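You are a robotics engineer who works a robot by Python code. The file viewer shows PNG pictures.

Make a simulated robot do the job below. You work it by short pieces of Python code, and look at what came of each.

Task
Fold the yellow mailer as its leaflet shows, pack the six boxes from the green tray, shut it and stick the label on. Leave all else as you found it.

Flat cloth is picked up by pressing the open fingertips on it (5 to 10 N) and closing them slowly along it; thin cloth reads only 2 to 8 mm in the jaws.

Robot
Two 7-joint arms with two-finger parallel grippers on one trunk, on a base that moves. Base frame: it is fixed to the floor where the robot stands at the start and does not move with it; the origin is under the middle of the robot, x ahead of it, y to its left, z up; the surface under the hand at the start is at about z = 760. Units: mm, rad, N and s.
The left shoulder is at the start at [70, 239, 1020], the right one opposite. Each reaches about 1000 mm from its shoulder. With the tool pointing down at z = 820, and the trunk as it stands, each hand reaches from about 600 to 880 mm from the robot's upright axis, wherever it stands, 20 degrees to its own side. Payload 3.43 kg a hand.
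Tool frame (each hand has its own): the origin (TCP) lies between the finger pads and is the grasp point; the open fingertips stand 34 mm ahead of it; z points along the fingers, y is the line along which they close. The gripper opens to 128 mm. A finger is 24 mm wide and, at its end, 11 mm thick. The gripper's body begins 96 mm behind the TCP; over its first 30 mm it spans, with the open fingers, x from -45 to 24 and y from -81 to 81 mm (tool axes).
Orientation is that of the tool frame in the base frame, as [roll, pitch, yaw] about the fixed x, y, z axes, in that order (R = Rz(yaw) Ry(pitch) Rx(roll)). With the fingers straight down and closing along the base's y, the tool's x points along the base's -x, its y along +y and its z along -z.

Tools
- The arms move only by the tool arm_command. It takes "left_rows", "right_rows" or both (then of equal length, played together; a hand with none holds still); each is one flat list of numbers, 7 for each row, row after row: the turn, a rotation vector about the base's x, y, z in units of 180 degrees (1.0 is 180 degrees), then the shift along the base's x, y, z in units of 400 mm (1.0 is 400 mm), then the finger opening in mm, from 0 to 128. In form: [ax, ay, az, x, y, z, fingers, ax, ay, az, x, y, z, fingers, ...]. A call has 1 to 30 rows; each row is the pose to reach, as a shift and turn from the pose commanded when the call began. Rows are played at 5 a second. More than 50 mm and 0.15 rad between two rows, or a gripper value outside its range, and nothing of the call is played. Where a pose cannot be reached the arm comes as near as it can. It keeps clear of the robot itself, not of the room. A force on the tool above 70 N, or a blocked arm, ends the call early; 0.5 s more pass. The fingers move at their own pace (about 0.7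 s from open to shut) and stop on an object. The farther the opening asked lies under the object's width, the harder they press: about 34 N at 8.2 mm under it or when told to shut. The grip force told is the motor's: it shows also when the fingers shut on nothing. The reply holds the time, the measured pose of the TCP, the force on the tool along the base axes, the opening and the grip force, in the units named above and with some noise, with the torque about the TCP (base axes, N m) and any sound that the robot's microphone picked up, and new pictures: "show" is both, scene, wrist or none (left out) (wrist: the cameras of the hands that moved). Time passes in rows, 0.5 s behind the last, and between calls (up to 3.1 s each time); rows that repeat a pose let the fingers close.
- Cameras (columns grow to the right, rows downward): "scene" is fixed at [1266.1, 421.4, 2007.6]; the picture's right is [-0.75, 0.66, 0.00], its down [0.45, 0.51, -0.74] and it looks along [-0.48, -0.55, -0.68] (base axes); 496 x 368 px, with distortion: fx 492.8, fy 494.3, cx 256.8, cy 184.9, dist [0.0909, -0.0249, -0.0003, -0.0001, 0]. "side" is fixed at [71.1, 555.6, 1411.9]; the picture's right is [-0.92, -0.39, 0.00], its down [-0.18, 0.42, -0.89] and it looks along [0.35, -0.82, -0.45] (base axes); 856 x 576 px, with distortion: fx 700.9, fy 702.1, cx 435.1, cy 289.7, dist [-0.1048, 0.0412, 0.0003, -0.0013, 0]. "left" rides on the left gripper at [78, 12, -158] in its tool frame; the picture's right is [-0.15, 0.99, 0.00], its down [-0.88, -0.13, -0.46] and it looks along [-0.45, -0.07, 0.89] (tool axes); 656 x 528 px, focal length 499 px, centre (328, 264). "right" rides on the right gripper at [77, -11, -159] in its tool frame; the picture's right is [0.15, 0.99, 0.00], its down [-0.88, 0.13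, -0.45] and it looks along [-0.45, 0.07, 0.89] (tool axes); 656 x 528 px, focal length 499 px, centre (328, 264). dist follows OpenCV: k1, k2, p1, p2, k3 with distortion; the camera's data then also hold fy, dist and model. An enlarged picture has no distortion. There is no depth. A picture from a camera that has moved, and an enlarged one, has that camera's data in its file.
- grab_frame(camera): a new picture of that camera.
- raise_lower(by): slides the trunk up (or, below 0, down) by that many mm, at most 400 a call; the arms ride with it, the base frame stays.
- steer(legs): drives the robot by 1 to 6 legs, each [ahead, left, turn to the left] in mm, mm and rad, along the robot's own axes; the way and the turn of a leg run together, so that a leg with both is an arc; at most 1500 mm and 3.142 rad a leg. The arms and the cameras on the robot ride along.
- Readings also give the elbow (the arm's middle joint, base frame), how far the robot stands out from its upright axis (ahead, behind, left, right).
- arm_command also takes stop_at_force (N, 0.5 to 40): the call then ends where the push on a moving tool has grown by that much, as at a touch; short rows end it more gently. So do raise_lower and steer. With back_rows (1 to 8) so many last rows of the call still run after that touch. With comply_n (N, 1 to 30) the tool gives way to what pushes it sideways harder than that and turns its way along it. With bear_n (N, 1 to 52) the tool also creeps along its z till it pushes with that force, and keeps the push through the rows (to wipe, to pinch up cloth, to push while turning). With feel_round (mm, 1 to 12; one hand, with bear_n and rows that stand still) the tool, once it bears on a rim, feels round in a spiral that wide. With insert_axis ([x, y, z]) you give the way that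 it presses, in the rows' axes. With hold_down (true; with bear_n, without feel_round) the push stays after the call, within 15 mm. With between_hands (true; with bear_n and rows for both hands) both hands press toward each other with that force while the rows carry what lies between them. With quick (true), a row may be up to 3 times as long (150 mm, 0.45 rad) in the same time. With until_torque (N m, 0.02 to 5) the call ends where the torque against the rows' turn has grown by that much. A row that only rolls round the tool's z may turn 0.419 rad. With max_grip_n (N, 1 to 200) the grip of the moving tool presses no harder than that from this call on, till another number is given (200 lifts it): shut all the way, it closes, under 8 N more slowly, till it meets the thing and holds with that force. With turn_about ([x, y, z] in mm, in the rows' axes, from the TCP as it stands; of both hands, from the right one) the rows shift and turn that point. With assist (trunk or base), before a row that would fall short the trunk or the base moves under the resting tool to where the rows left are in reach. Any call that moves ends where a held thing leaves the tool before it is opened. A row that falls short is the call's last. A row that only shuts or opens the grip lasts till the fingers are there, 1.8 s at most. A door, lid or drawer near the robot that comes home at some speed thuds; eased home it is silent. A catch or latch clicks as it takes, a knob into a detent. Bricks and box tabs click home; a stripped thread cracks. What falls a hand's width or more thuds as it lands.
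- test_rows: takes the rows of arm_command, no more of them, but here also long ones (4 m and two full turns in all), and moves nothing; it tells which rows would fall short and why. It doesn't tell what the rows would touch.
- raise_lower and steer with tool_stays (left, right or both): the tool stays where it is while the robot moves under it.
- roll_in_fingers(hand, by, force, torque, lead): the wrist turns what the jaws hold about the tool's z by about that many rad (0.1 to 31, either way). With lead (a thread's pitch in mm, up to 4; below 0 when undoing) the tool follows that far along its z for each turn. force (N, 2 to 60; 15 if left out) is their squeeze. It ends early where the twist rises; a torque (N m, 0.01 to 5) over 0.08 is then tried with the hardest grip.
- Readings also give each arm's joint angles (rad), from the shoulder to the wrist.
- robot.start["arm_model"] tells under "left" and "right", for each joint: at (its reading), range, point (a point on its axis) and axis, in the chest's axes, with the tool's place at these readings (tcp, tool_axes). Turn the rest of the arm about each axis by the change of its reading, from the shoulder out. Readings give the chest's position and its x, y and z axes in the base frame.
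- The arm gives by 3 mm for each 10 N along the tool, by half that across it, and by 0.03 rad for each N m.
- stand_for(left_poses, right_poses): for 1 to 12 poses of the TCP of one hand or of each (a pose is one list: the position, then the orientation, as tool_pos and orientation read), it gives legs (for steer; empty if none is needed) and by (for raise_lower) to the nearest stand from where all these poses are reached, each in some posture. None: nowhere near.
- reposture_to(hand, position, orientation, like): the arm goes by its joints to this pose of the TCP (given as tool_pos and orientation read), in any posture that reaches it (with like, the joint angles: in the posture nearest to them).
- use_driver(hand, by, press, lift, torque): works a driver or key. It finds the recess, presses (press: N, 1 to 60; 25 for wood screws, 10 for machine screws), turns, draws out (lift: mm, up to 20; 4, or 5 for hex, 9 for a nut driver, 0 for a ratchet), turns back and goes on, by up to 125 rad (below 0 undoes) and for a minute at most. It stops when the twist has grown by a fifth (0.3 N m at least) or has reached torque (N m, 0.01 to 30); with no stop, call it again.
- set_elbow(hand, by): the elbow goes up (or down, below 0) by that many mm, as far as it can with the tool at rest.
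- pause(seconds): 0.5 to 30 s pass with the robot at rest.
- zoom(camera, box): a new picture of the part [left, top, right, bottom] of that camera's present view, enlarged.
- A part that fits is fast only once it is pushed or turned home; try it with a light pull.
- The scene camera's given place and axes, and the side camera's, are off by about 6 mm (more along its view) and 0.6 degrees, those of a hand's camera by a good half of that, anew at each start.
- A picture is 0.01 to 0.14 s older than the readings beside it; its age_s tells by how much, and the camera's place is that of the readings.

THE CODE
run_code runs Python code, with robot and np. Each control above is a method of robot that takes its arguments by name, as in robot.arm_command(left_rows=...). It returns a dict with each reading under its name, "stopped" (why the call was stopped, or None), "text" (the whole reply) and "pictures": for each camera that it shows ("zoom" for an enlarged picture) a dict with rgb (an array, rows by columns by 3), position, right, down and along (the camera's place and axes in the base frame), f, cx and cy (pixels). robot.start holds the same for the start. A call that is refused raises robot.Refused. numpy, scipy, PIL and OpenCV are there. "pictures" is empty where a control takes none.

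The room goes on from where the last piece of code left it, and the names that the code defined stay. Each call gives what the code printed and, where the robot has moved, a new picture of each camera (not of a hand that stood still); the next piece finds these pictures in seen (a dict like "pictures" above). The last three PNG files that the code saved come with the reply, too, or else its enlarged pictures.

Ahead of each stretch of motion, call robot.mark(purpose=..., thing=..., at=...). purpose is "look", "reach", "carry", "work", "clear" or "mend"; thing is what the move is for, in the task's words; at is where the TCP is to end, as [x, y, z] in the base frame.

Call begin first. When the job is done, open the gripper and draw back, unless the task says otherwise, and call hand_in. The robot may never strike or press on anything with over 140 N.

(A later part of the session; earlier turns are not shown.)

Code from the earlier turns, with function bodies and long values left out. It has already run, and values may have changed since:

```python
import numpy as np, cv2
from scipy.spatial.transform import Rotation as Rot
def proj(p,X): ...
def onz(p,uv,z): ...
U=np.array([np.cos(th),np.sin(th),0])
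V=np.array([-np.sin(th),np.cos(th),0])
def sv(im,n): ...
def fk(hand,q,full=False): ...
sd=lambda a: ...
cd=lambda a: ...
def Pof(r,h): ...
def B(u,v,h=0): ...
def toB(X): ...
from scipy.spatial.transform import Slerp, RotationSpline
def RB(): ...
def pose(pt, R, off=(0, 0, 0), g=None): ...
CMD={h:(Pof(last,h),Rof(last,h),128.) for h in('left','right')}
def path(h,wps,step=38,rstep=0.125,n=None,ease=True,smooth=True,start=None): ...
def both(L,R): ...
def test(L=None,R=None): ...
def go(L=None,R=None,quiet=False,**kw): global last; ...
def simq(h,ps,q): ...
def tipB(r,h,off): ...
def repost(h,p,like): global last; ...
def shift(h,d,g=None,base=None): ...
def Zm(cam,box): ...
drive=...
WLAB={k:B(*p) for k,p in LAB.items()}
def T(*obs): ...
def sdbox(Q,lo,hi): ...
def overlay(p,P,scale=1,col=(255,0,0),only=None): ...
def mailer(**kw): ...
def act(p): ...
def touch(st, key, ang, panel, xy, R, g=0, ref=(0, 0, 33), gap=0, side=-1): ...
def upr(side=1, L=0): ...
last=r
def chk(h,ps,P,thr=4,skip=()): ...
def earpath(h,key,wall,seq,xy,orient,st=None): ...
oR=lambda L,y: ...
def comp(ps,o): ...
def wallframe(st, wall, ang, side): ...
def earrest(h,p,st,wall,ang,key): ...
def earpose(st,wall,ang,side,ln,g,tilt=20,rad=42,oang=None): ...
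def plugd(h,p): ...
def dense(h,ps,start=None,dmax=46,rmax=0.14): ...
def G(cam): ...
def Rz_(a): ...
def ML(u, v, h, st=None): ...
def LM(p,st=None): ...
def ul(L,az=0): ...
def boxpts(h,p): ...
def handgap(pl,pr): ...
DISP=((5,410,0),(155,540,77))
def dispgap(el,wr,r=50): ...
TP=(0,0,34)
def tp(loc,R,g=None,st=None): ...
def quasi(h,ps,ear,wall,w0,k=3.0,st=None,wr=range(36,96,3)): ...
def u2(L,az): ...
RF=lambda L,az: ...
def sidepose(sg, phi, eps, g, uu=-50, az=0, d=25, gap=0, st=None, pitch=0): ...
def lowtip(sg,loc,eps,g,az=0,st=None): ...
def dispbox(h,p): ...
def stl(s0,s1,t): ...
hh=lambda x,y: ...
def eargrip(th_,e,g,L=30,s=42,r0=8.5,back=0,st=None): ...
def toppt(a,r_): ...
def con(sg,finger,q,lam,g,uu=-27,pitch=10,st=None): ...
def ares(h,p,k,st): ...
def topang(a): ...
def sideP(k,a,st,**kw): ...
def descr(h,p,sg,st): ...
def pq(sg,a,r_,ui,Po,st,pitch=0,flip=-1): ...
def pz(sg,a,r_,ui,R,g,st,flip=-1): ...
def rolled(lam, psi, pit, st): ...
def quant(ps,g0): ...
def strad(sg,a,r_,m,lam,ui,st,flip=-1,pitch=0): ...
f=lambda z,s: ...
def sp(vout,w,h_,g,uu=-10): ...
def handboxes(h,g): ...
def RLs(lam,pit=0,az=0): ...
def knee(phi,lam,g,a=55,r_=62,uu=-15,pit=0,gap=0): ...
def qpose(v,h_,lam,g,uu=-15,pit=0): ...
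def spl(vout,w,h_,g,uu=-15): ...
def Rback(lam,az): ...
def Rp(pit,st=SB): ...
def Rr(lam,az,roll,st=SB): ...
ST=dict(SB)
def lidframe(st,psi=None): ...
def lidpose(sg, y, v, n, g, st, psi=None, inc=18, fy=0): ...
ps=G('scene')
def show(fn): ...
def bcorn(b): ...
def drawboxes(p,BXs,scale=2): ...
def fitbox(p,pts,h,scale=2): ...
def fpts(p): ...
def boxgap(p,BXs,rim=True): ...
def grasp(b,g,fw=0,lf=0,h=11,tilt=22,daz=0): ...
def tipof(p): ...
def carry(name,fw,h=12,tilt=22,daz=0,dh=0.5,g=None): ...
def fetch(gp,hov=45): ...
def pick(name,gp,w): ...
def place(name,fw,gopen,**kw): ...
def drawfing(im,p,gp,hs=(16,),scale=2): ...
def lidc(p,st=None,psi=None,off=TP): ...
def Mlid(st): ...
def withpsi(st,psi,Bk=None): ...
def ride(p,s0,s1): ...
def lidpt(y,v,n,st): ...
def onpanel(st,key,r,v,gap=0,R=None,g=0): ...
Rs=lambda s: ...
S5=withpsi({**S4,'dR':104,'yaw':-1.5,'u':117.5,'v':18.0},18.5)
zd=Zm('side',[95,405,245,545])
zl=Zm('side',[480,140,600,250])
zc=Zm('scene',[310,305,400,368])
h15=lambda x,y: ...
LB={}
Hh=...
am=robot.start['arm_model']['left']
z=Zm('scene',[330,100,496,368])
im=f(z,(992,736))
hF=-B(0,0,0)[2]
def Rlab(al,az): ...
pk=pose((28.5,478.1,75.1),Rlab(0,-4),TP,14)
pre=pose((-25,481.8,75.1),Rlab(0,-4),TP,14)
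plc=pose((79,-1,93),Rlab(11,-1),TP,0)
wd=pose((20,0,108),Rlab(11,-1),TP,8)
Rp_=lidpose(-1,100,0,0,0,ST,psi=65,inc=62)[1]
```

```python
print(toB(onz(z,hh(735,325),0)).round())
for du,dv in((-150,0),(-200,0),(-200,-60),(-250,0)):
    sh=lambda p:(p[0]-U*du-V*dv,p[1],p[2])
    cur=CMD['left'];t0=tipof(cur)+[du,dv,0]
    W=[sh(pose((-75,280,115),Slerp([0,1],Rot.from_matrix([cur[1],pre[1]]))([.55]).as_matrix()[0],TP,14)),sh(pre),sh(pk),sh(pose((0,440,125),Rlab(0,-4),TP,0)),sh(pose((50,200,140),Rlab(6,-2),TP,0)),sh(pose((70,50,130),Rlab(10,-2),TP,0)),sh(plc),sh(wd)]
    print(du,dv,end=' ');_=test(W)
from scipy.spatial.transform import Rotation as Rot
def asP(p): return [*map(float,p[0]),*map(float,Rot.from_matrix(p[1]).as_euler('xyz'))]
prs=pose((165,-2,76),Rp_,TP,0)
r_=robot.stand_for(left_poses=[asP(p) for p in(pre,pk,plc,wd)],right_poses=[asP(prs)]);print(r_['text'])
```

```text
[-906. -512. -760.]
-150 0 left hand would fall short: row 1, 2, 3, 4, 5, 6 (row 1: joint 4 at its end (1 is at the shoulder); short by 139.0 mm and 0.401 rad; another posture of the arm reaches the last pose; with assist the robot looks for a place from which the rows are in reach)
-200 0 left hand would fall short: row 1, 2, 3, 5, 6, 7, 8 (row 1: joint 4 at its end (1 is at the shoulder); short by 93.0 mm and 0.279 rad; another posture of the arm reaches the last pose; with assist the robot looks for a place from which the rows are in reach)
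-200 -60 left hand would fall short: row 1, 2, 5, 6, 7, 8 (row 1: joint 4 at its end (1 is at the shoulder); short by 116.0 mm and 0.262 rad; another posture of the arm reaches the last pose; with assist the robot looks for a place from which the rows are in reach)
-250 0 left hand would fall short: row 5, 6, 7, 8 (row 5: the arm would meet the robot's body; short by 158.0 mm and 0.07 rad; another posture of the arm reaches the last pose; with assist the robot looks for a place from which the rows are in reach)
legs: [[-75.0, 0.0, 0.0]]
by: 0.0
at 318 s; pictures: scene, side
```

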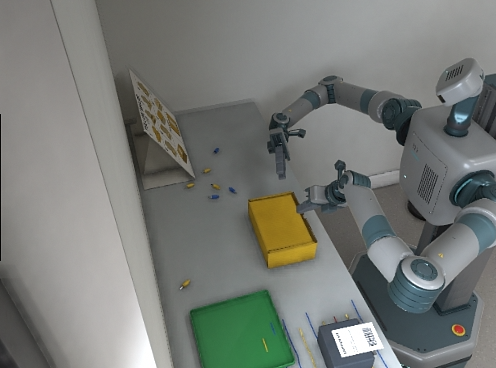

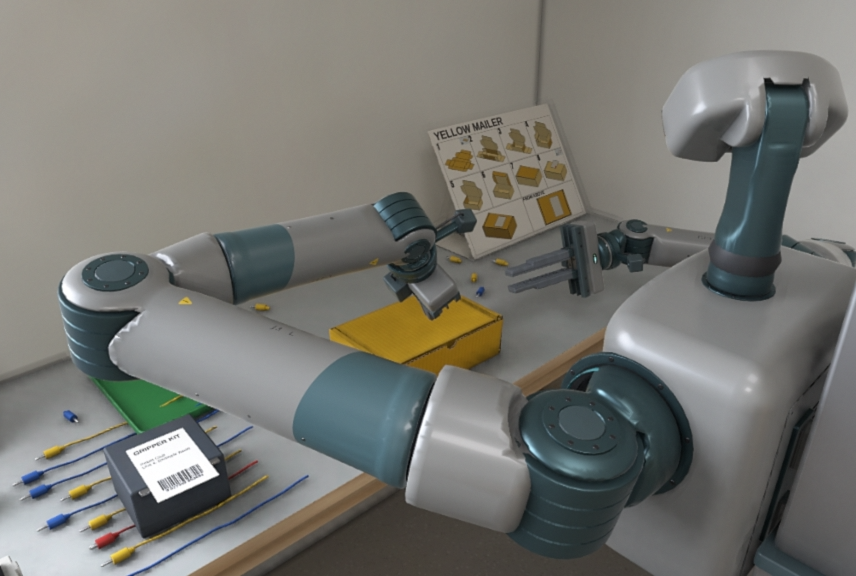

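```python
def Rgrip(al,az,gy):   # label pitched al, label axis az, tool yawed gy in the label's plane
    Rl=Rz_(az)@np.array([[cd(al),0,sd(al)],[0,1,0],[-sd(al),0,cd(al)]])
    return RB()@Rl@Rz_(gy)@np.array([[0,0,1],[-1,0,0],[0,-1,0]])
def labpath(du,dv,gy):
    sh=lambda p:(p[0]-U*du-V*dv,p[1],p[2]);cur=CMD['left']
    Rk=Rgrip(0,-4,gy);zk=RB().T@Rk[:,2];tk=np.array([27,478.2,75.1])
    Rq=Rgrip(11,-1,gy);zq=RB().T@Rq[:,2];tq=np.array([78,-1,93.])
    sl=Slerp([0,1],Rot.from_matrix([cur[1],Rk]));t0=tipof(cur)+[du,dv,0]
    A=[sh(pose((-50,300,120),sl([.3]).as_matrix()[0],TP,14)),sh(pose((-30,450,90),sl([.8]).as_matrix()[0],TP,14)),sh(pose(tk-zk*40,Rk,TP,14)),sh(pose(tk,Rk,TP,14))]
    Bq=[sh(pose((10,470,115),Rk,TP,0)),sh(pose((70,250,135),Rgrip(4,-3,gy),TP,0)),sh(pose((78,40,125),Rgrip(9,-1,gy),TP,0)),sh(pose(tq,Rq,TP,0)),sh(pose(tq-zq*60,Rq,TP,8))]
    return A,Bq
for du,dv in((-200,0),(-250,0),(-250,-80),(-300,0),(-300,-80)):
  for gy in(0,-20):
    A,Bq=labpath(du,dv,gy);La=path('left',A,step=45);Lb=path('left',Bq,start=La[-1],step=45)
    out=simq('left',La+Lb,last['left_joint angles']);k=len(La)-1
    rr=robot.test_rows(**both(A+Bq,None))
    print(du,dv,gy,'err',max(x[1] for x in out),'pick',out[k][0],out[k][2]+[du,dv,0],'place',out[-3][0],out[-3][2]+[du,dv,0],rr['text'][:120])
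```

```text
-200 0 0 err 75.7 pick [ 0.11  0.44  0.19  2.14 -2.65  0.69 -1.53] [-519.  508. -119.] place [ 0.27 -0.35 -0.14  1.87 -2.81  0.64 -2.1 ] [-455.  168. -118.] left hand would fall short: row 6, 7, 8, 9 (row 6: the arm would meet the robot's body; short by 102.0 mm and 0.035 rad;
-200 0 -20 err 30.1 pick [ 0.13  1.13 -0.27  1.93 -2.43  0.04 -1.16] [-537.  704.   76.] place [ 0.37 -0.35 -0.13  1.93 -2.81  0.97 -1.98] [-416.  168. -102.] left hand would fall short: row 7, 8, 9 (row 7: the arm would meet the robot's body; short by 116.0 mm and 0.052 rad; an
-250 0 0 err 70.2 pick [ 0.22  0.45  0.12  2.   -2.67  0.66 -1.53] [-526.  509. -108.] place [ 0.39 -0.35 -0.11  1.71 -2.81  0.6  -2.09] [-459.  169.  -99.] left hand would fall short: row 6, 7, 8, 9 (row 6: the arm would meet the robot's body; short by 105.0 mm and 0.035 rad;
-250 0 -20 err 25.9 pick [ 0.4   1.12 -0.53  1.79 -2.43  0.01 -1.13] [-539.  699.   86.] place [ 0.47 -0.35 -0.1   1.77 -2.81  0.91 -1.99] [-429.  169.  -82.] left hand would fall short: row 7, 8, 9 (row 7: the arm would meet the robot's body; short by 107.0 mm and 0.052 rad; an
-250 -80 0 err 58.3 pick [ 0.17  0.73  0.06  1.88 -2.58  0.45 -1.36] [-556.  528.  -47.] place [ 0.38 -0.35  0.02  1.83 -2.81  0.74 -2.13] [-463.   93. -102.] left hand would fall short: row 6, 7, 8, 9 (row 6: the arm would meet the robot's body; short by 39.0 mm and 0.017 rad; 
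-250 -80 -20 err 0.7 pick [ 1.38  1.33 -1.85  1.62 -1.89 -0.47 -1.35] [-516.  649.  226.] place [ 1.74  0.39 -2.14  1.9  -0.1  -1.06 -2.57] [-239.  381.  310.] every row is in reach
-300 0 0 err 65.0 pick [ 0.33  0.45  0.05  1.85 -2.68  0.61 -1.54] [-536.  508.  -93.] place [ 0.51 -0.35 -0.07  1.52 -2.81  0.54 -2.09] [-466.  170.  -74.] left hand would fall short: row 6, 7, 8, 9 (row 6: the arm would meet the robot's body; short by 107.0 mm and 0.035 rad;
-300 0 -20 err 22.0 pick [ 0.67  1.09 -0.8   1.64 -2.38 -0.05 -1.14] [-541.  690.  103.] place [ 0.58 -0.35 -0.06  1.59 -2.81  0.84 -2.  ] [-444.  171.  -58.] every row is in reach
-300 -80 0 err 53.8 pick [ 0.32  0.74 -0.06  1.73 -2.59  0.4  -1.35] [-562.  526.  -32.] place [ 0.49 -0.35  0.05  1.65 -2.81  0.66 -2.15] [-473.   94.  -80.] left hand would fall short: row 6, 7, 8, 9 (row 6: the arm would meet the robot's body; short by 42.0 mm and 0.017 rad; 
-300 -80 -20 err 12.6 pick [ 0.42  0.9  -0.19  1.47 -1.12  0.44 -2.64] [-554.  572.   25.] place [ 0.58 -0.21 -0.08  1.7  -2.81  0.95 -1.86] [-433.  150.  -72.] every row is in reach
at 318 s; pictures: scene, side
```

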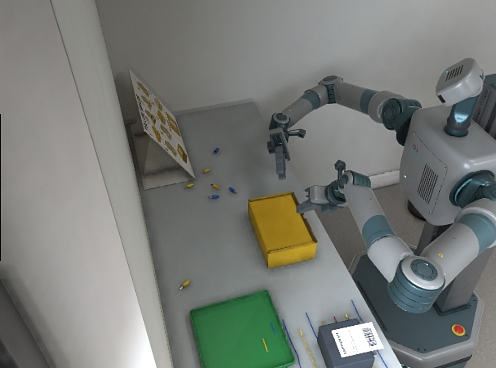

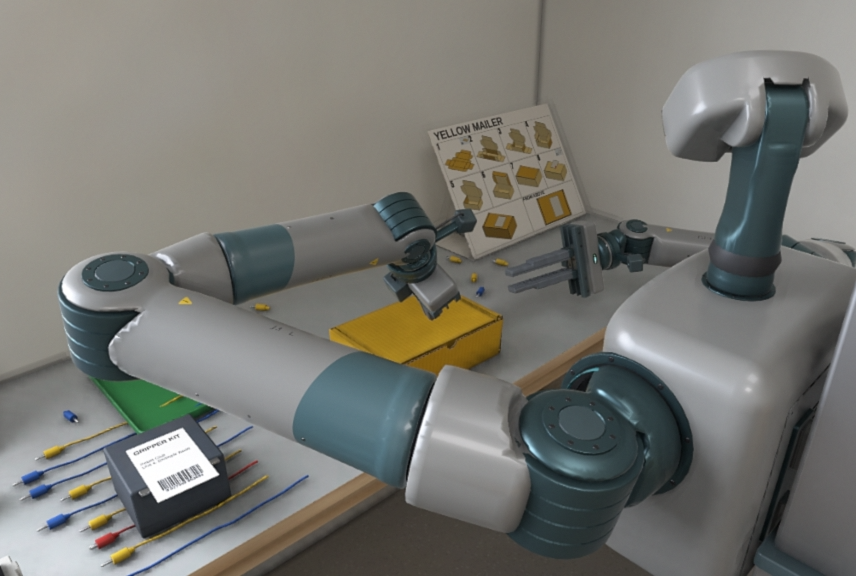

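```python
def Rgrip(al,az,gy,side=1):
    Rl=Rz_(az)@np.array([[cd(al),0,sd(al)],[0,1,0],[-sd(al),0,cd(al)]])
    return RB()@Rl@Rz_(gy)@np.array([[0,0,1],[side,0,0],[0,side,0]])
def fkB(h,q,du=0,dv=0):
    ch=np.array(last['chest position'])+U*du+V*dv;A=np.array(last['chest axes']).T;P,R,pts=fk(h,np.array(q),True);return (ch+A@P,A@R,14),toB(ch+A@pts[3]),toB(ch+A@pts[5])
qn=np.array(last['left_joint angles'])
for du in(-200,-240):
  for gy in(0,-12):
    sh=lambda p:(p[0]-U*du,p[1],p[2]);Rk=Rgrip(0,-4,gy);Rq=Rgrip(11,-1,gy);zk=RB().T@Rk[:,2];zq=RB().T@Rq[:,2];tk=np.array([28,478.2,75.1]);tq=np.array([78,-1,93.])
    p0=sh(pose(tk-zk*65+[0,0,6],Rk,TP,14))
    for q0 in([1.3,1.2,-1.7,1.9,-1.2,-0.6,1.0],[1.0,1.2,-1.3,1.9,-1.2,-0.6,1.0]):
        qa=simq('left',[p0],q0)[0][0]
        Lb=path('left',[sh(pose(tk,Rk,TP,14)),sh(pose((10,470,115),Rk,TP,0)),sh(pose((70,250,135),Rgrip(4,-3,gy),TP,0)),sh(pose((78,40,125),Rgrip(9,-1,gy),TP,0)),sh(pose(tq,Rq,TP,0)),sh(pose(tq-zq*60,Rq,TP,8))],start=p0,step=45)
        out=simq('left',Lb,qa);Q=np.array([x[0] for x in out])
        print(du,gy,'qa',qa,'err',max(x[1] for x in out),'min|q6|',np.abs(Q[:,5]).min(),'place',out[-3][0],out[-3][2]+[du,0,0])
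```

```text
-200 0 qa [ 1.23  1.42 -1.81  2.29 -0.74 -0.96  0.48] err 0.1 min|q6| 0.9 place [ 1.3   0.12 -1.59  1.83 -0.08 -1.69  0.  ] [-178.  340.  146.]
-200 0 qa [ 0.91  1.42 -1.46  2.29 -0.72 -0.92  0.42] err 0.0 min|q6| 0.84 place [ 1.16  0.11 -1.43  1.83 -0.2  -1.67 -0.17] [-196.  336.   93.]
-200 -12 qa [ 1.22  1.51 -1.77  2.15 -1.08 -0.61  0.83] err 0.0 min|q6| 0.57 place [ 1.37  0.25 -1.67  1.93 -0.05 -1.45  0.09] [-177.  395.  174.]
-200 -12 qa [ 0.89  1.51 -1.42  2.15 -1.07 -0.59  0.81] err 0.0 min|q6| 0.53 place [ 1.25  0.25 -1.53  1.93 -0.1  -1.44 -0.06] [-189.  396.  130.]
-240 0 qa [ 1.28  1.35 -1.81  2.2  -0.69 -0.92  0.48] err 0.0 min|q6| 0.86 place [ 1.36  0.12 -1.62  1.72 -0.03 -1.58  0.05] [-212.  339.  167.]
-240 0 qa [ 0.98  1.35 -1.47  2.2  -0.66 -0.87  0.4 ] err 0.0 min|q6| 0.79 place [ 1.23  0.11 -1.48  1.72 -0.13 -1.57 -0.1 ] [-225.  337.  121.]
-240 -12 qa [ 1.26  1.43 -1.76  2.06 -1.04 -0.58  0.84] err 0.0 min|q6| 0.54 place [ 1.42  0.24 -1.7   1.81 -0.02 -1.34  0.13] [-213.  392.  192.]
-240 -12 qa [ 0.94  1.43 -1.41  2.06 -1.02 -0.53  0.79] err 0.0 min|q6| 0.48 place [ 1.32  0.25 -1.57  1.81 -0.06 -1.33 -0.  ] [-222.  394.  153.]
at 318 s; pictures: none, as the robot has not moved
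```

```python
du=-240;gy=-15
S6=withpsi({**S5,'flap':95,'Bk':87},-1.8);Pm=mailer(**S6)
sh=lambda p:(p[0]-U*du,p[1],p[2]);Rk=Rgrip(0,-4,gy);zk=RB().T@Rk[:,2];tk=np.array([25,478.3,75.1])
p0=pose(tk-zk*70+[0,0,8],Rk,TP,14)
qa=simq('left',[sh(p0)],[1.3,1.4,-1.8,2.0,-1.0,-0.6,0.8])[0][0];print(qn,qa)
for t in np.linspace(0,1,11):
    p,el,wr=fkB('left',qn+(qa-qn)*t,du);Q=boxpts('left',p)
    print(round(t,1),tipof(p).round(),'el',el.round(),'table',round(float(sdbox(Q,(-38.7,-700,-40),(533,1500,0)).min())),'mailer',round(float(sdbox(Q,(35,-105,0),(200,142,78)).min())),'disp',dispbox('left',p),handgap(p,(CMD['right'][0]+U*du,)+CMD['right'][1:]))
print(toB(np.array(last['right_elbow'])).round())
```

```text
[ 1.766  0.555 -1.569  2.276 -1.885  1.047  0.147] [ 1.28  1.46 -1.78  2.03 -1.2  -0.52  1.  ]
0.0 [-180.   37.  123.] el [-258.  519.  334.] table 175 mailer 201 disp 329 164.0
0.1 [-178.   47.  112.] el [-274.  553.  312.] table 163 mailer 198 disp 298 172.0
0.2 [-171.   60.  106.] el [-295.  584.  292.] table 153 mailer 190 disp 255 185.0
0.3 [-158.   78.  105.] el [-319.  614.  273.] table 142 mailer 175 disp 221 204.0
0.4 [-139.  104.  107.] el [-346.  641.  257.] table 129 mailer 156 disp 195 234.0
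0.5 [-115.  140.  109.] el [-377.  665.  244.] table 115 mailer 134 disp 153 275.0
0.6 [-89. 188. 109.] el [-411.  687.  234.] table 102 mailer 124 disp 122 325.0
0.7 [-64. 249. 106.] el [-446.  706.  228.] table 90 mailer 148 disp 108 390.0
0.8 [-45. 323. 101.] el [-483.  721.  225.] table 81 mailer 194 disp 82 467.0
0.9 [-35. 408.  93.] el [-521.  733.  226.] table 73 mailer 267 disp 33 552.0
1.0 [-40. 503.  84.] el [-559.  742.  231.] table 66 mailer 358 disp 41 613.0
[-322. -564.  135.]
at 318 s; pictures: none, as the robot has not moved
```

```python
robot.mark(purpose='reach',thing='label on the dispenser',at=pose(tk,Rk,TP)[0].tolist())
r=drive(-240,0)
assert not r['stopped']
print(toB(np.array(r['chest position'])).round(1))
qa=simq('left',[p0],qa)[0][0];print(qa)
```

```text
left tcp [-187.4   52.1  149. ] cmd [-187.4   52.1  149. ] z [ 0.347 -0.533 -0.772] x [-0.235 -0.846  0.479] F [-0.5 -0.  -0.3] M [ 0.01 -0.03 -0.02] w 0.0 gf 11.5 q [1.766, 0.557, -1.569, 2.276, -1.885, 1.047, 0.147]
right tcp [-190.1 -174.4  119.6] cmd [-190.1 -174.4  119.6] z [ 0.309  0.947 -0.088] x [-0.907  0.321  0.273] F [-1.4  0.5 -1.1] M [-0.   -0.02 -0.02] w 18.1 gf 0.1 q [0.278, 1.267, -0.398, 2.087, -0.522, 0.654, -2.665]
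t 319.9 chest [-237.3, 15.6, 1020.6] stopped: None ['stops so far: 1, the hardest at 75 N']
robot at [-700.3   76.7] 0.31
[-695.6   77.4  261. ]
[ 1.27  1.46 -1.77  2.03 -1.21 -0.52  1.  ]
at 320 s; pictures: scene, right, left, side
```

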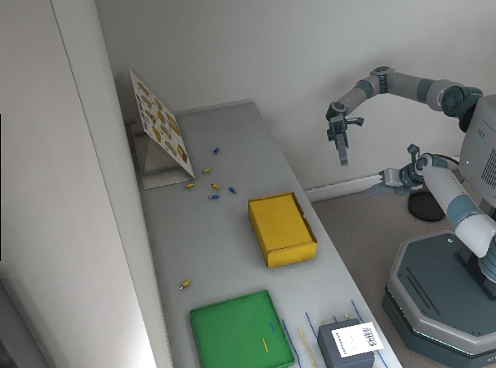

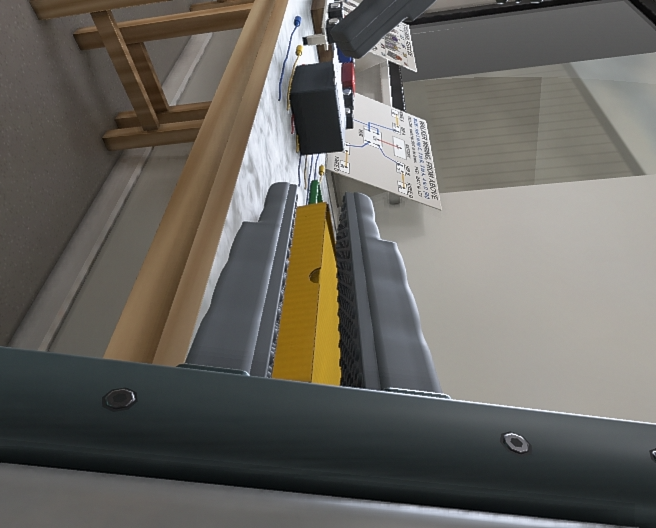

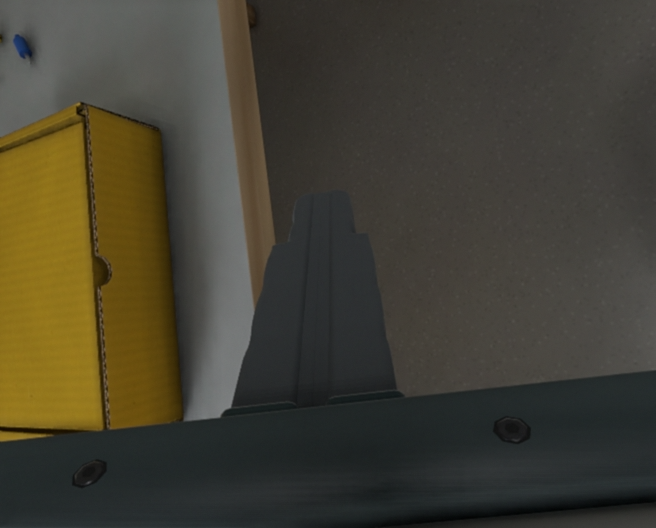

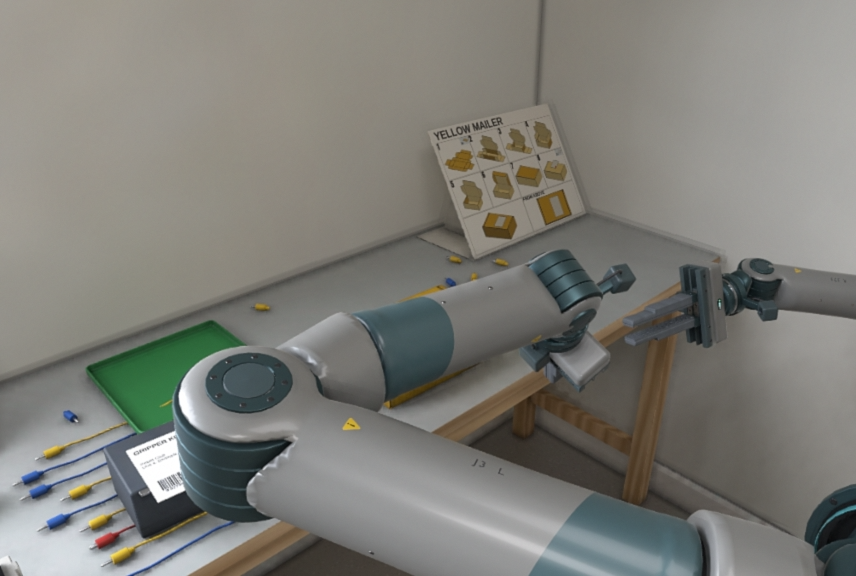

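```python
r=repost('left',p0,qa)
pl=G('left');im=cv2.resize(pl['rgb'].astype(np.uint8),None,fx=2,fy=2,interpolation=cv2.INTER_CUBIC)
for k,X in LB.items():
    uv=(np.array(proj(pl,B(*X)))+.5)*2-.5;cv2.drawMarker(im,tuple(int(round(a)) for a in uv),(255,0,0),cv2.MARKER_CROSS,9,1)
sv(im,'a.png')
```

```text
left tcp [-73.5 512.6  82.1] cmd [-73.3 512.2  83.1] z [ 0.946 -0.324  0.001] x [0.324 0.946 0.002] F [ 0.8  0.4 -0.7] M [ 0.05  0.02 -0.01] w 0.0 gf 10.9 q [1.15, 1.471, -1.644, 2.035, -1.215, -0.503, 0.998]
right tcp [-190.7 -173.1  120.6] cmd [-190.1 -174.4  119.6] z [ 0.309  0.947 -0.088] x [-0.907  0.321  0.273] F [-0.5  0.7  0.6] M [0.   0.02 0.06] w 18.1 gf 0.0 q [0.279, 1.265, -0.4, 2.086, -0.524, 0.656, -2.663]
t 323.2 chest [-238.5, 16.9, 1019.9] stopped: None ['stops so far: 1, the hardest at 75 N']
at 323 s; pictures: scene, left, side, a.png
```

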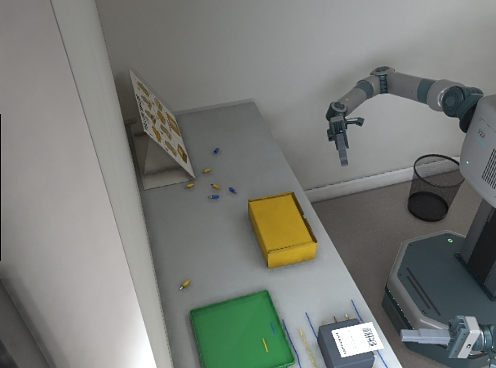

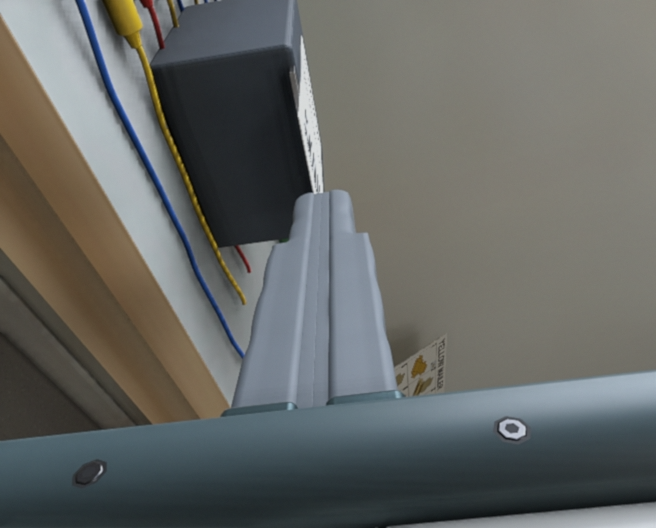

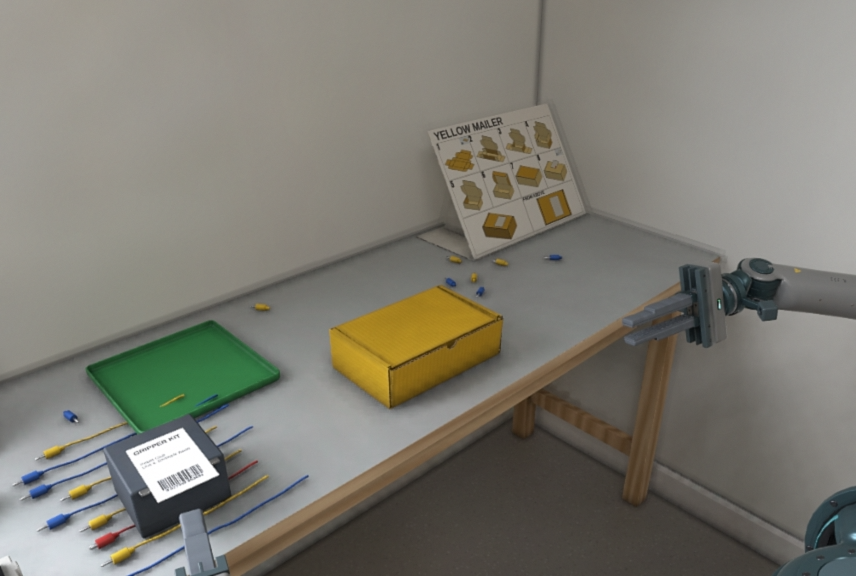

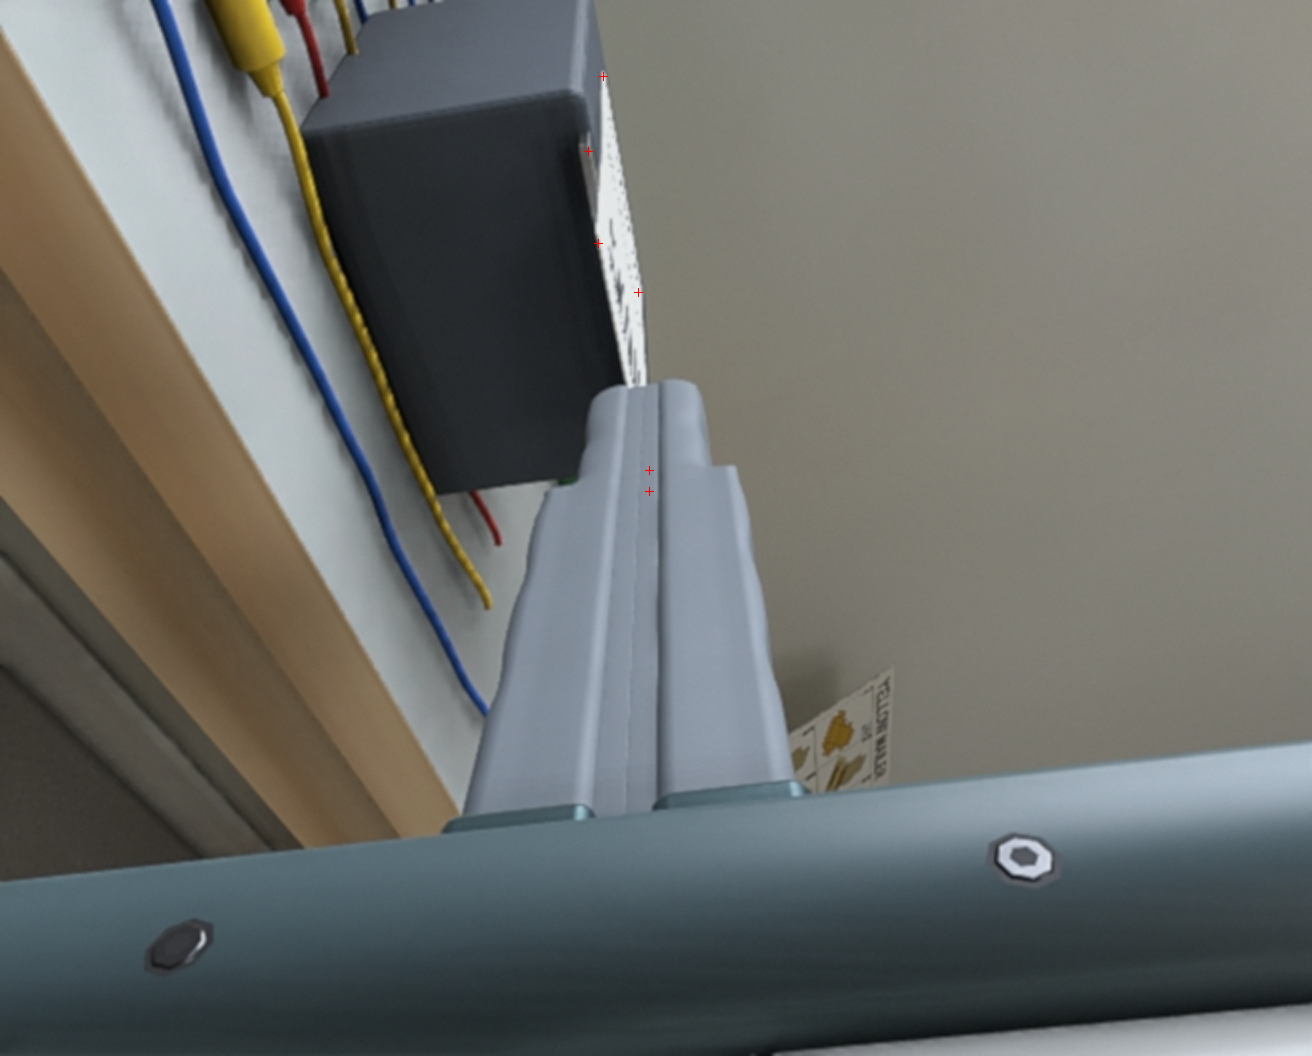

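```python
offL=Pof(last,'left')-CMD['left'][0]
tk=np.array([25.5,478.3,75.5]);pk=pose(tk,Rk,TP,16)
Rq=Rgrip(11,-1,gy);zq=RB().T@Rq[:,2];tq=np.array([76,-1,93.])
W=[pk,pose((15,470,115),Rk,TP,0),pose((60,250,135),Rgrip(4,-3,gy),TP,0),pose((74,40,125),Rgrip(9,-1,gy),TP,0),pose(tq,Rq,TP,0),pose(tq-zq*70,Rq,TP,8)]
rr=test(W);assert 'every row' in rr['text']
L=comp(path('left',[pose(tk-zk*30,Rk,TP,16),pk],n=5,smooth=False),offL);L=[(a,b,16) for a,b,_ in L]
print(np.array([tipof(p) for p in L]).round(1),[round(float(sdbox(boxpts('left',p),(-38.7,-700,-80),(533,1500,0)).min())) for p in L])
r=go(L[:2],quiet=True);print(r['left_grip_width']);assert r['left_grip_width']>13
r=go(L[2:],stop_at_force=3)
pl=G('left');im=cv2.resize(pl['rgb'].astype(np.uint8),None,fx=2,fy=2,interpolation=cv2.INTER_CUBIC);sv(im,'a.png')
zd2=Zm('side',[95,425,245,565]);sv(zd2['rgb'],'b.png')
```

```text
every row is in reach
[[-31.2 497.4  82.1]
 [-14.8 491.8  78.9]
 [  1.6 486.2  76.5]
 [ 18.2 480.5  76.5]
 [ 25.7 477.9  76.5]] [63, 55, 51, 51, 51]
16.0
left tcp [ -6.7 489.1  75.2] cmd [ -6.5 489.   76.5] z [ 0.946 -0.324  0.003] x [0.324 0.946 0.001] F [-0.4 -0.1  0.1] M [-0.02  0.    0.  ] w 16.0 gf 0.0 q [1.227, 1.311, -1.677, 1.901, -1.11, -0.489, 0.929]
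right tcp [-190.6 -173.2  120.6] cmd [-190.1 -174.4  119.6] z [ 0.309  0.947 -0.088] x [-0.907  0.321  0.273] F [-0.6 -0.3  0.3] M [-0.01 -0.    0.01] w 18.1 gf 0.0 q [0.279, 1.267, -0.398, 2.087, -0.522, 0.656, -2.663]
t 326.3 chest [-238.0, 16.6, 1020.7] stopped: None ["left joints allow a turn about the tool's z of: [4.189, -6.283]", 'stops so far: 1, the hardest at 75 N']
at 326 s; pictures: scene, left, side, a.png, b.png
```

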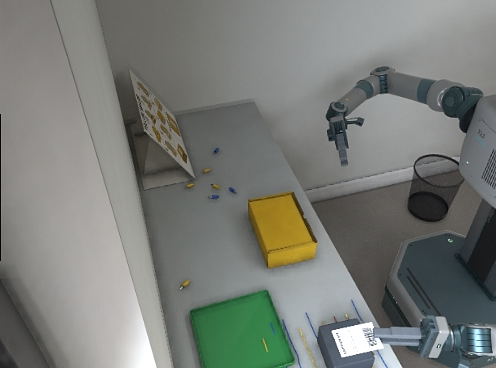

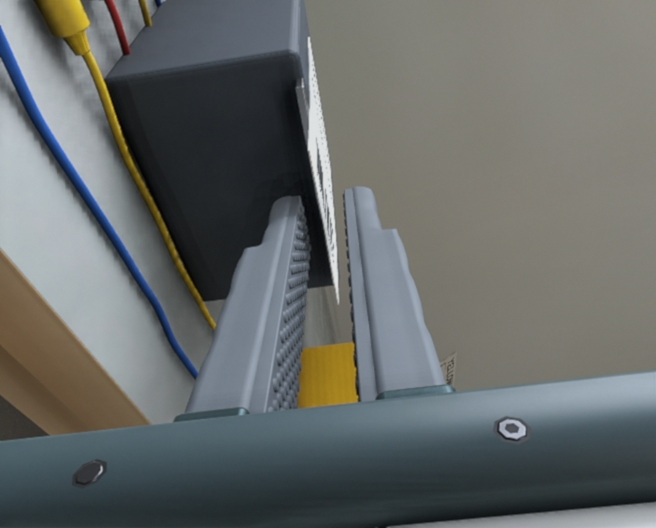

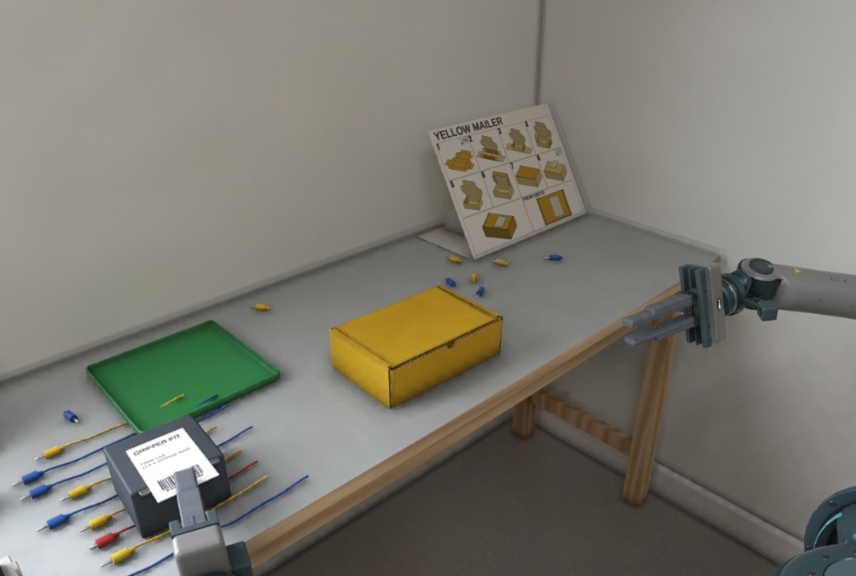

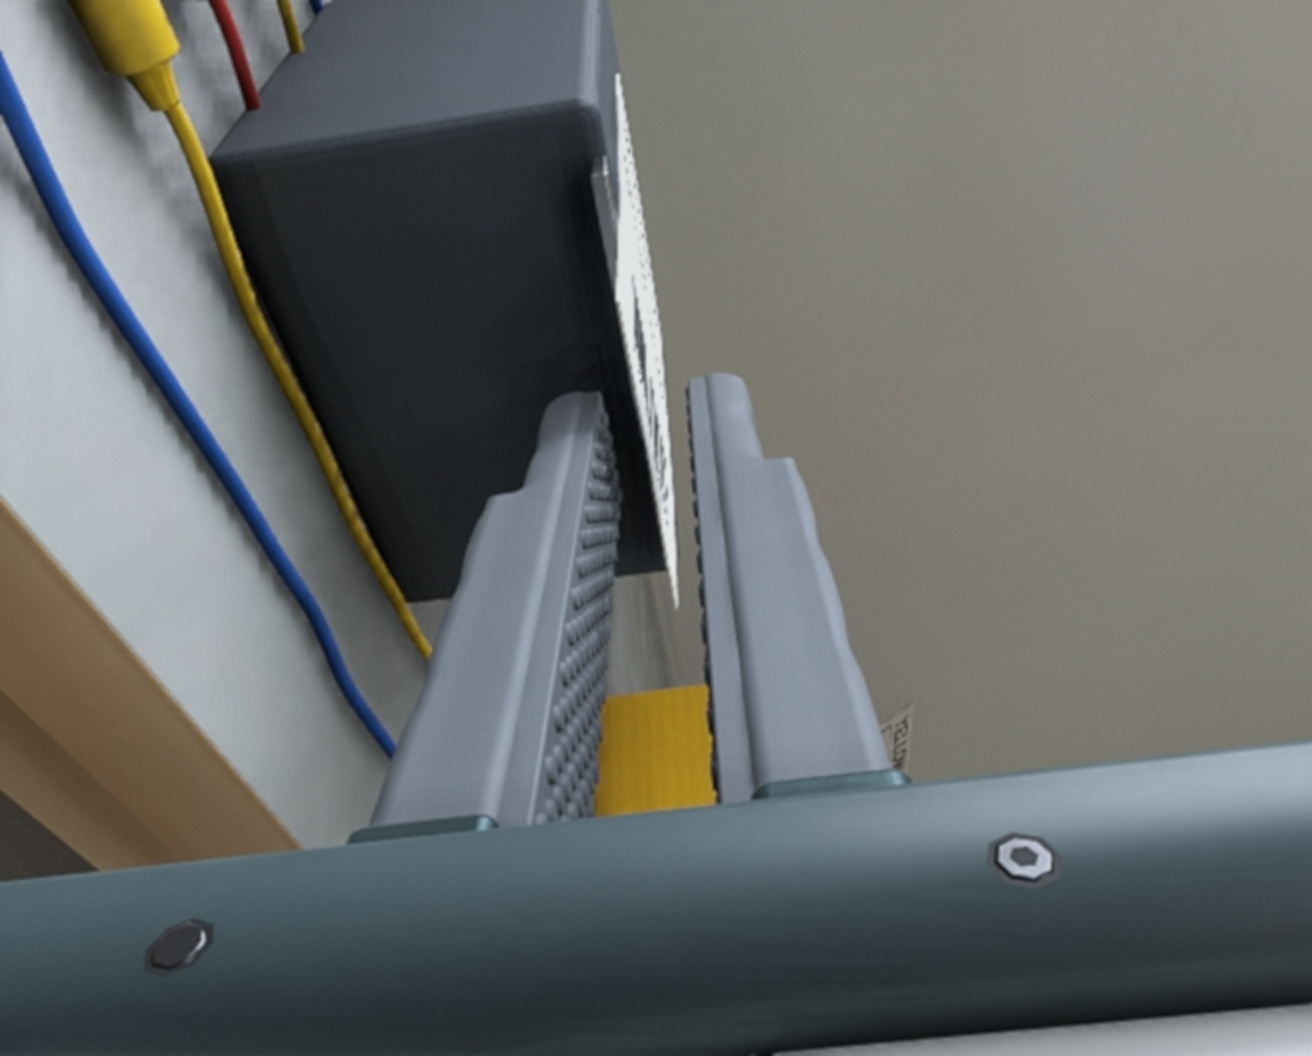

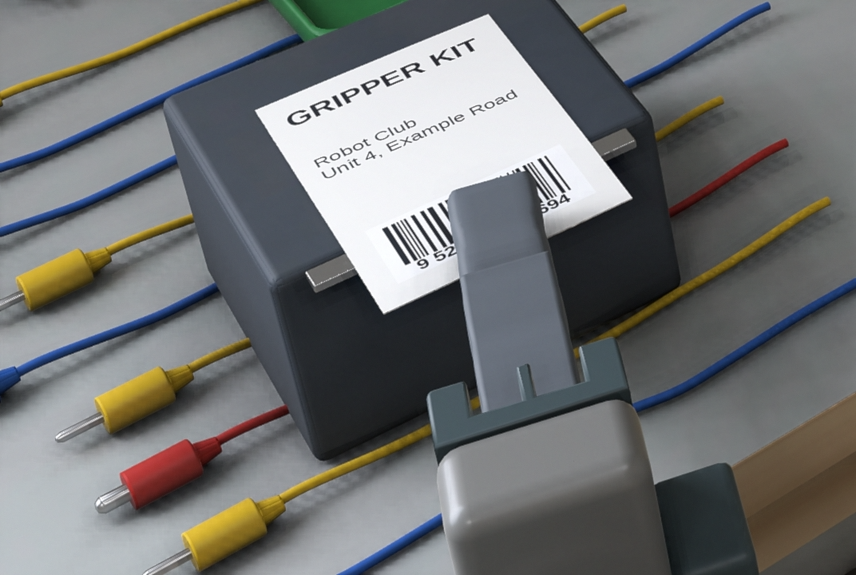

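```python
r=go([(CMD['left'][0],Rk,0)],max_grip_n=200,quiet=True);print(r['left_grip_width'],r['left_grip_force'],r['left_contact_force'],r['left_moment'])
L=[shift('left',d) for d in((-1,0,3),(-3,0,7),(-6,0,12),(-9,0,18))]
robot.mark(purpose='carry',thing='label from the dispenser onto the lid',at=pose(tq,Rq,TP)[0].tolist())
r=go(L,stop_at_force=8)
pl=G('left');im=cv2.resize(pl['rgb'].astype(np.uint8),None,fx=2,fy=2,interpolation=cv2.INTER_CUBIC);sv(im,'a.png')
zd2=Zm('side',[95,405,245,545]);sv(zd2['rgb'],'b.png');zc2=Zm('scene',[310,305,400,368]);sv(cv2.resize(zc2['rgb'],None,fx=2,fy=2,interpolation=cv2.INTER_CUBIC),'c.png')
```

```text
0.1 34.0 [-0.3, -0.9, 0.3] [-0.05, -0.02, -0.02]
left tcp [-15.3 488.7  93.3] cmd [-15.5 489.   94.5] z [ 0.946 -0.323  0.001] x [0.323 0.946 0.001] F [-0.5  0.3 -0.5] M [0.03 0.   0.01] w 0.2 gf 34.2 q [1.251, 1.346, -1.669, 1.948, -1.045, -0.466, 0.873]
right tcp [-190.7 -173.2  120.6] cmd [-190.1 -174.4  119.6] z [ 0.309  0.947 -0.088] x [-0.907  0.321  0.273] F [ 0.7 -0.7  0. ] M [ 0.    0.   -0.07] w 18.1 gf 0.0 q [0.279, 1.267, -0.398, 2.086, -0.522, 0.656, -2.662]
t 328.3 chest [-238.1, 16.7, 1020.7] stopped: None ["left joints allow a turn about the tool's z of: [4.014, -6.109]", 'stops so far: 1, the hardest at 75 N']
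at 328 s; pictures: scene, left, side, a.png, b.png, c.png
```

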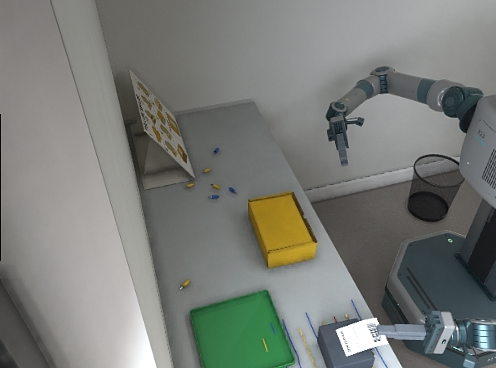

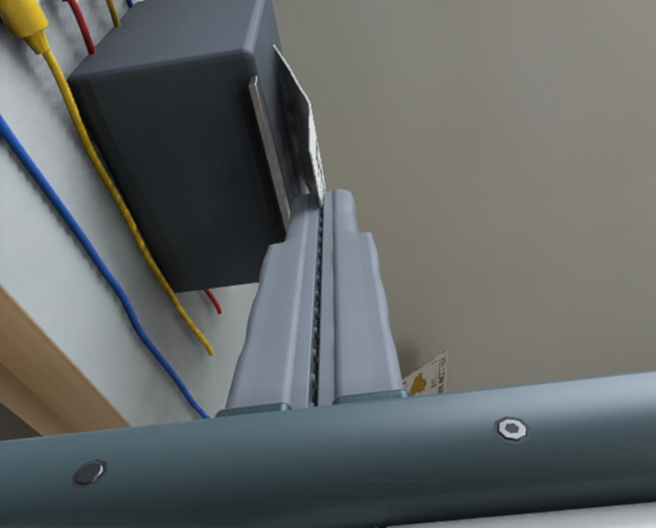

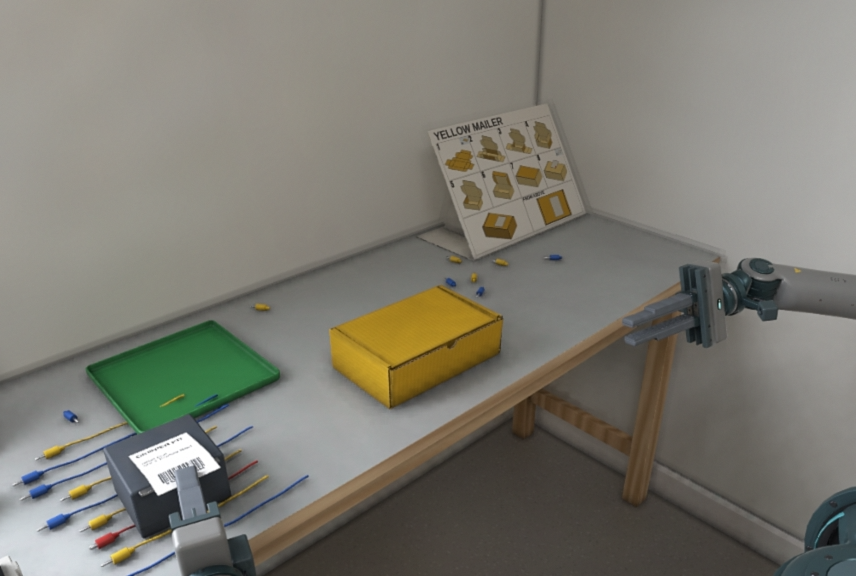

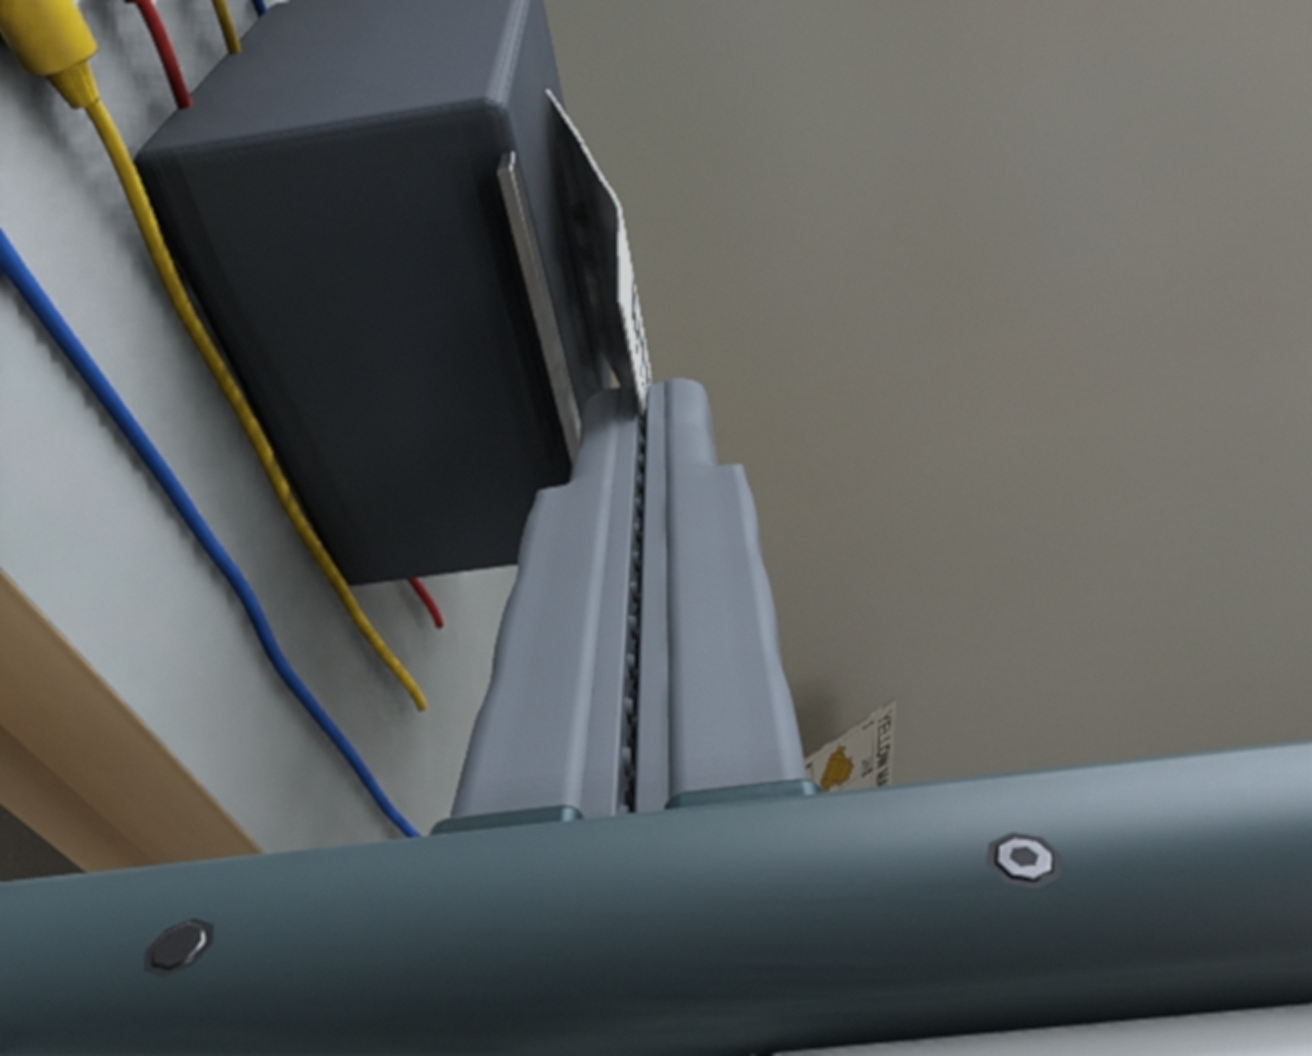

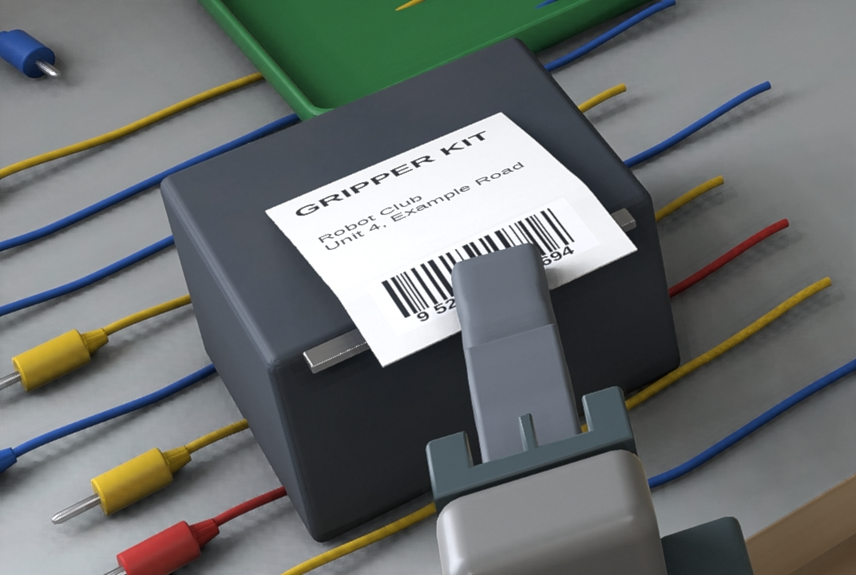

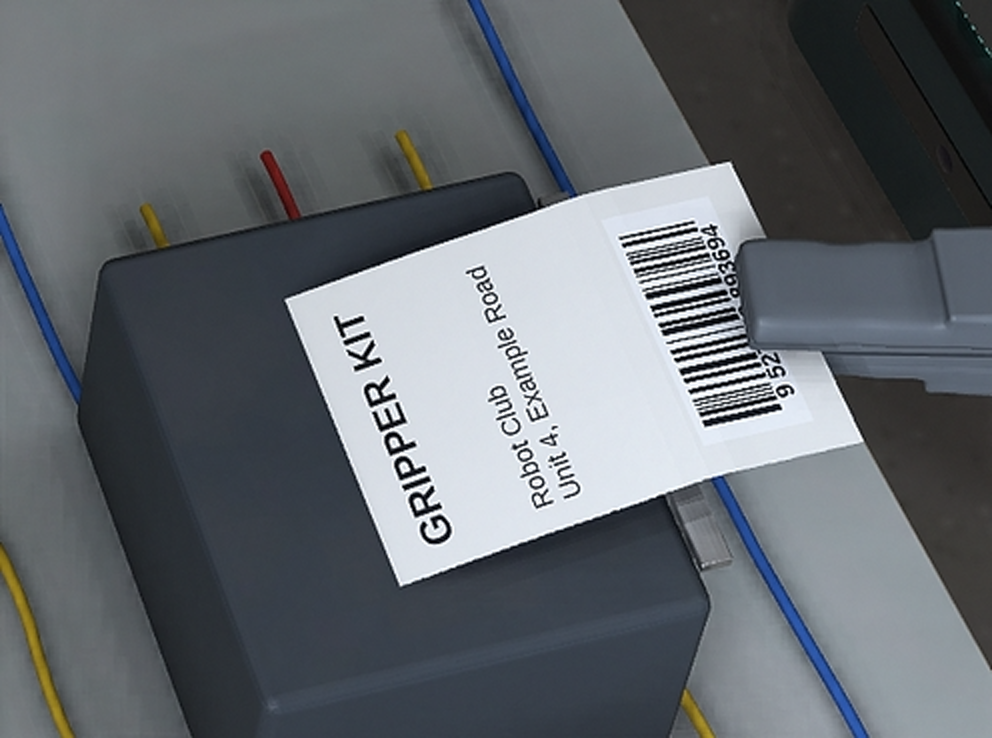

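```python
t=tipB(last,'left',TP);print('tip',t.round(1))
LC={}
for k,a,b in(('nl',(383,367),(863,442)),('nr',(636,249),(731,162)),('fl',(265,209),(400,586)),('fr',(501,112),(285,298)),('kr',(586,185),(580,197))):
    print(k,end=' ');LC[k]=T((zd2,a),(zc2,hh(*b)))
zs_=Zm('side',[320,270,515,415]);sv(cv2.resize(zs_['rgb'],None,fx=1.5,fy=1.5,interpolation=cv2.INTER_CUBIC),'a.png')
z=Zm('scene',[235,180,345,275]);sv(cv2.resize(z['rgb'],None,fx=2,fy=2,interpolation=cv2.INTER_CUBIC),'b.png')
sv(overlay(z,mailer(**S6),2,only=['lid','F','sL','sR','Bk']),'c.png')
```

```text
tip [ 16.9 477.7  93.3]
nl [  2.1 518.1  93.1] [1.3, 1.3]
nr [ -2.9 442.7  93.7] [1.3, 1.3]
fl [113.2 510.5  75.7] [0.6, 0.6]
fr [108.1 434.7  75.4] [0.9, 0.9]
kr [ 35.4 439.5  92.3] [1.0, 1.0]
at 328 s; pictures: a.png, b.png, c.png
```

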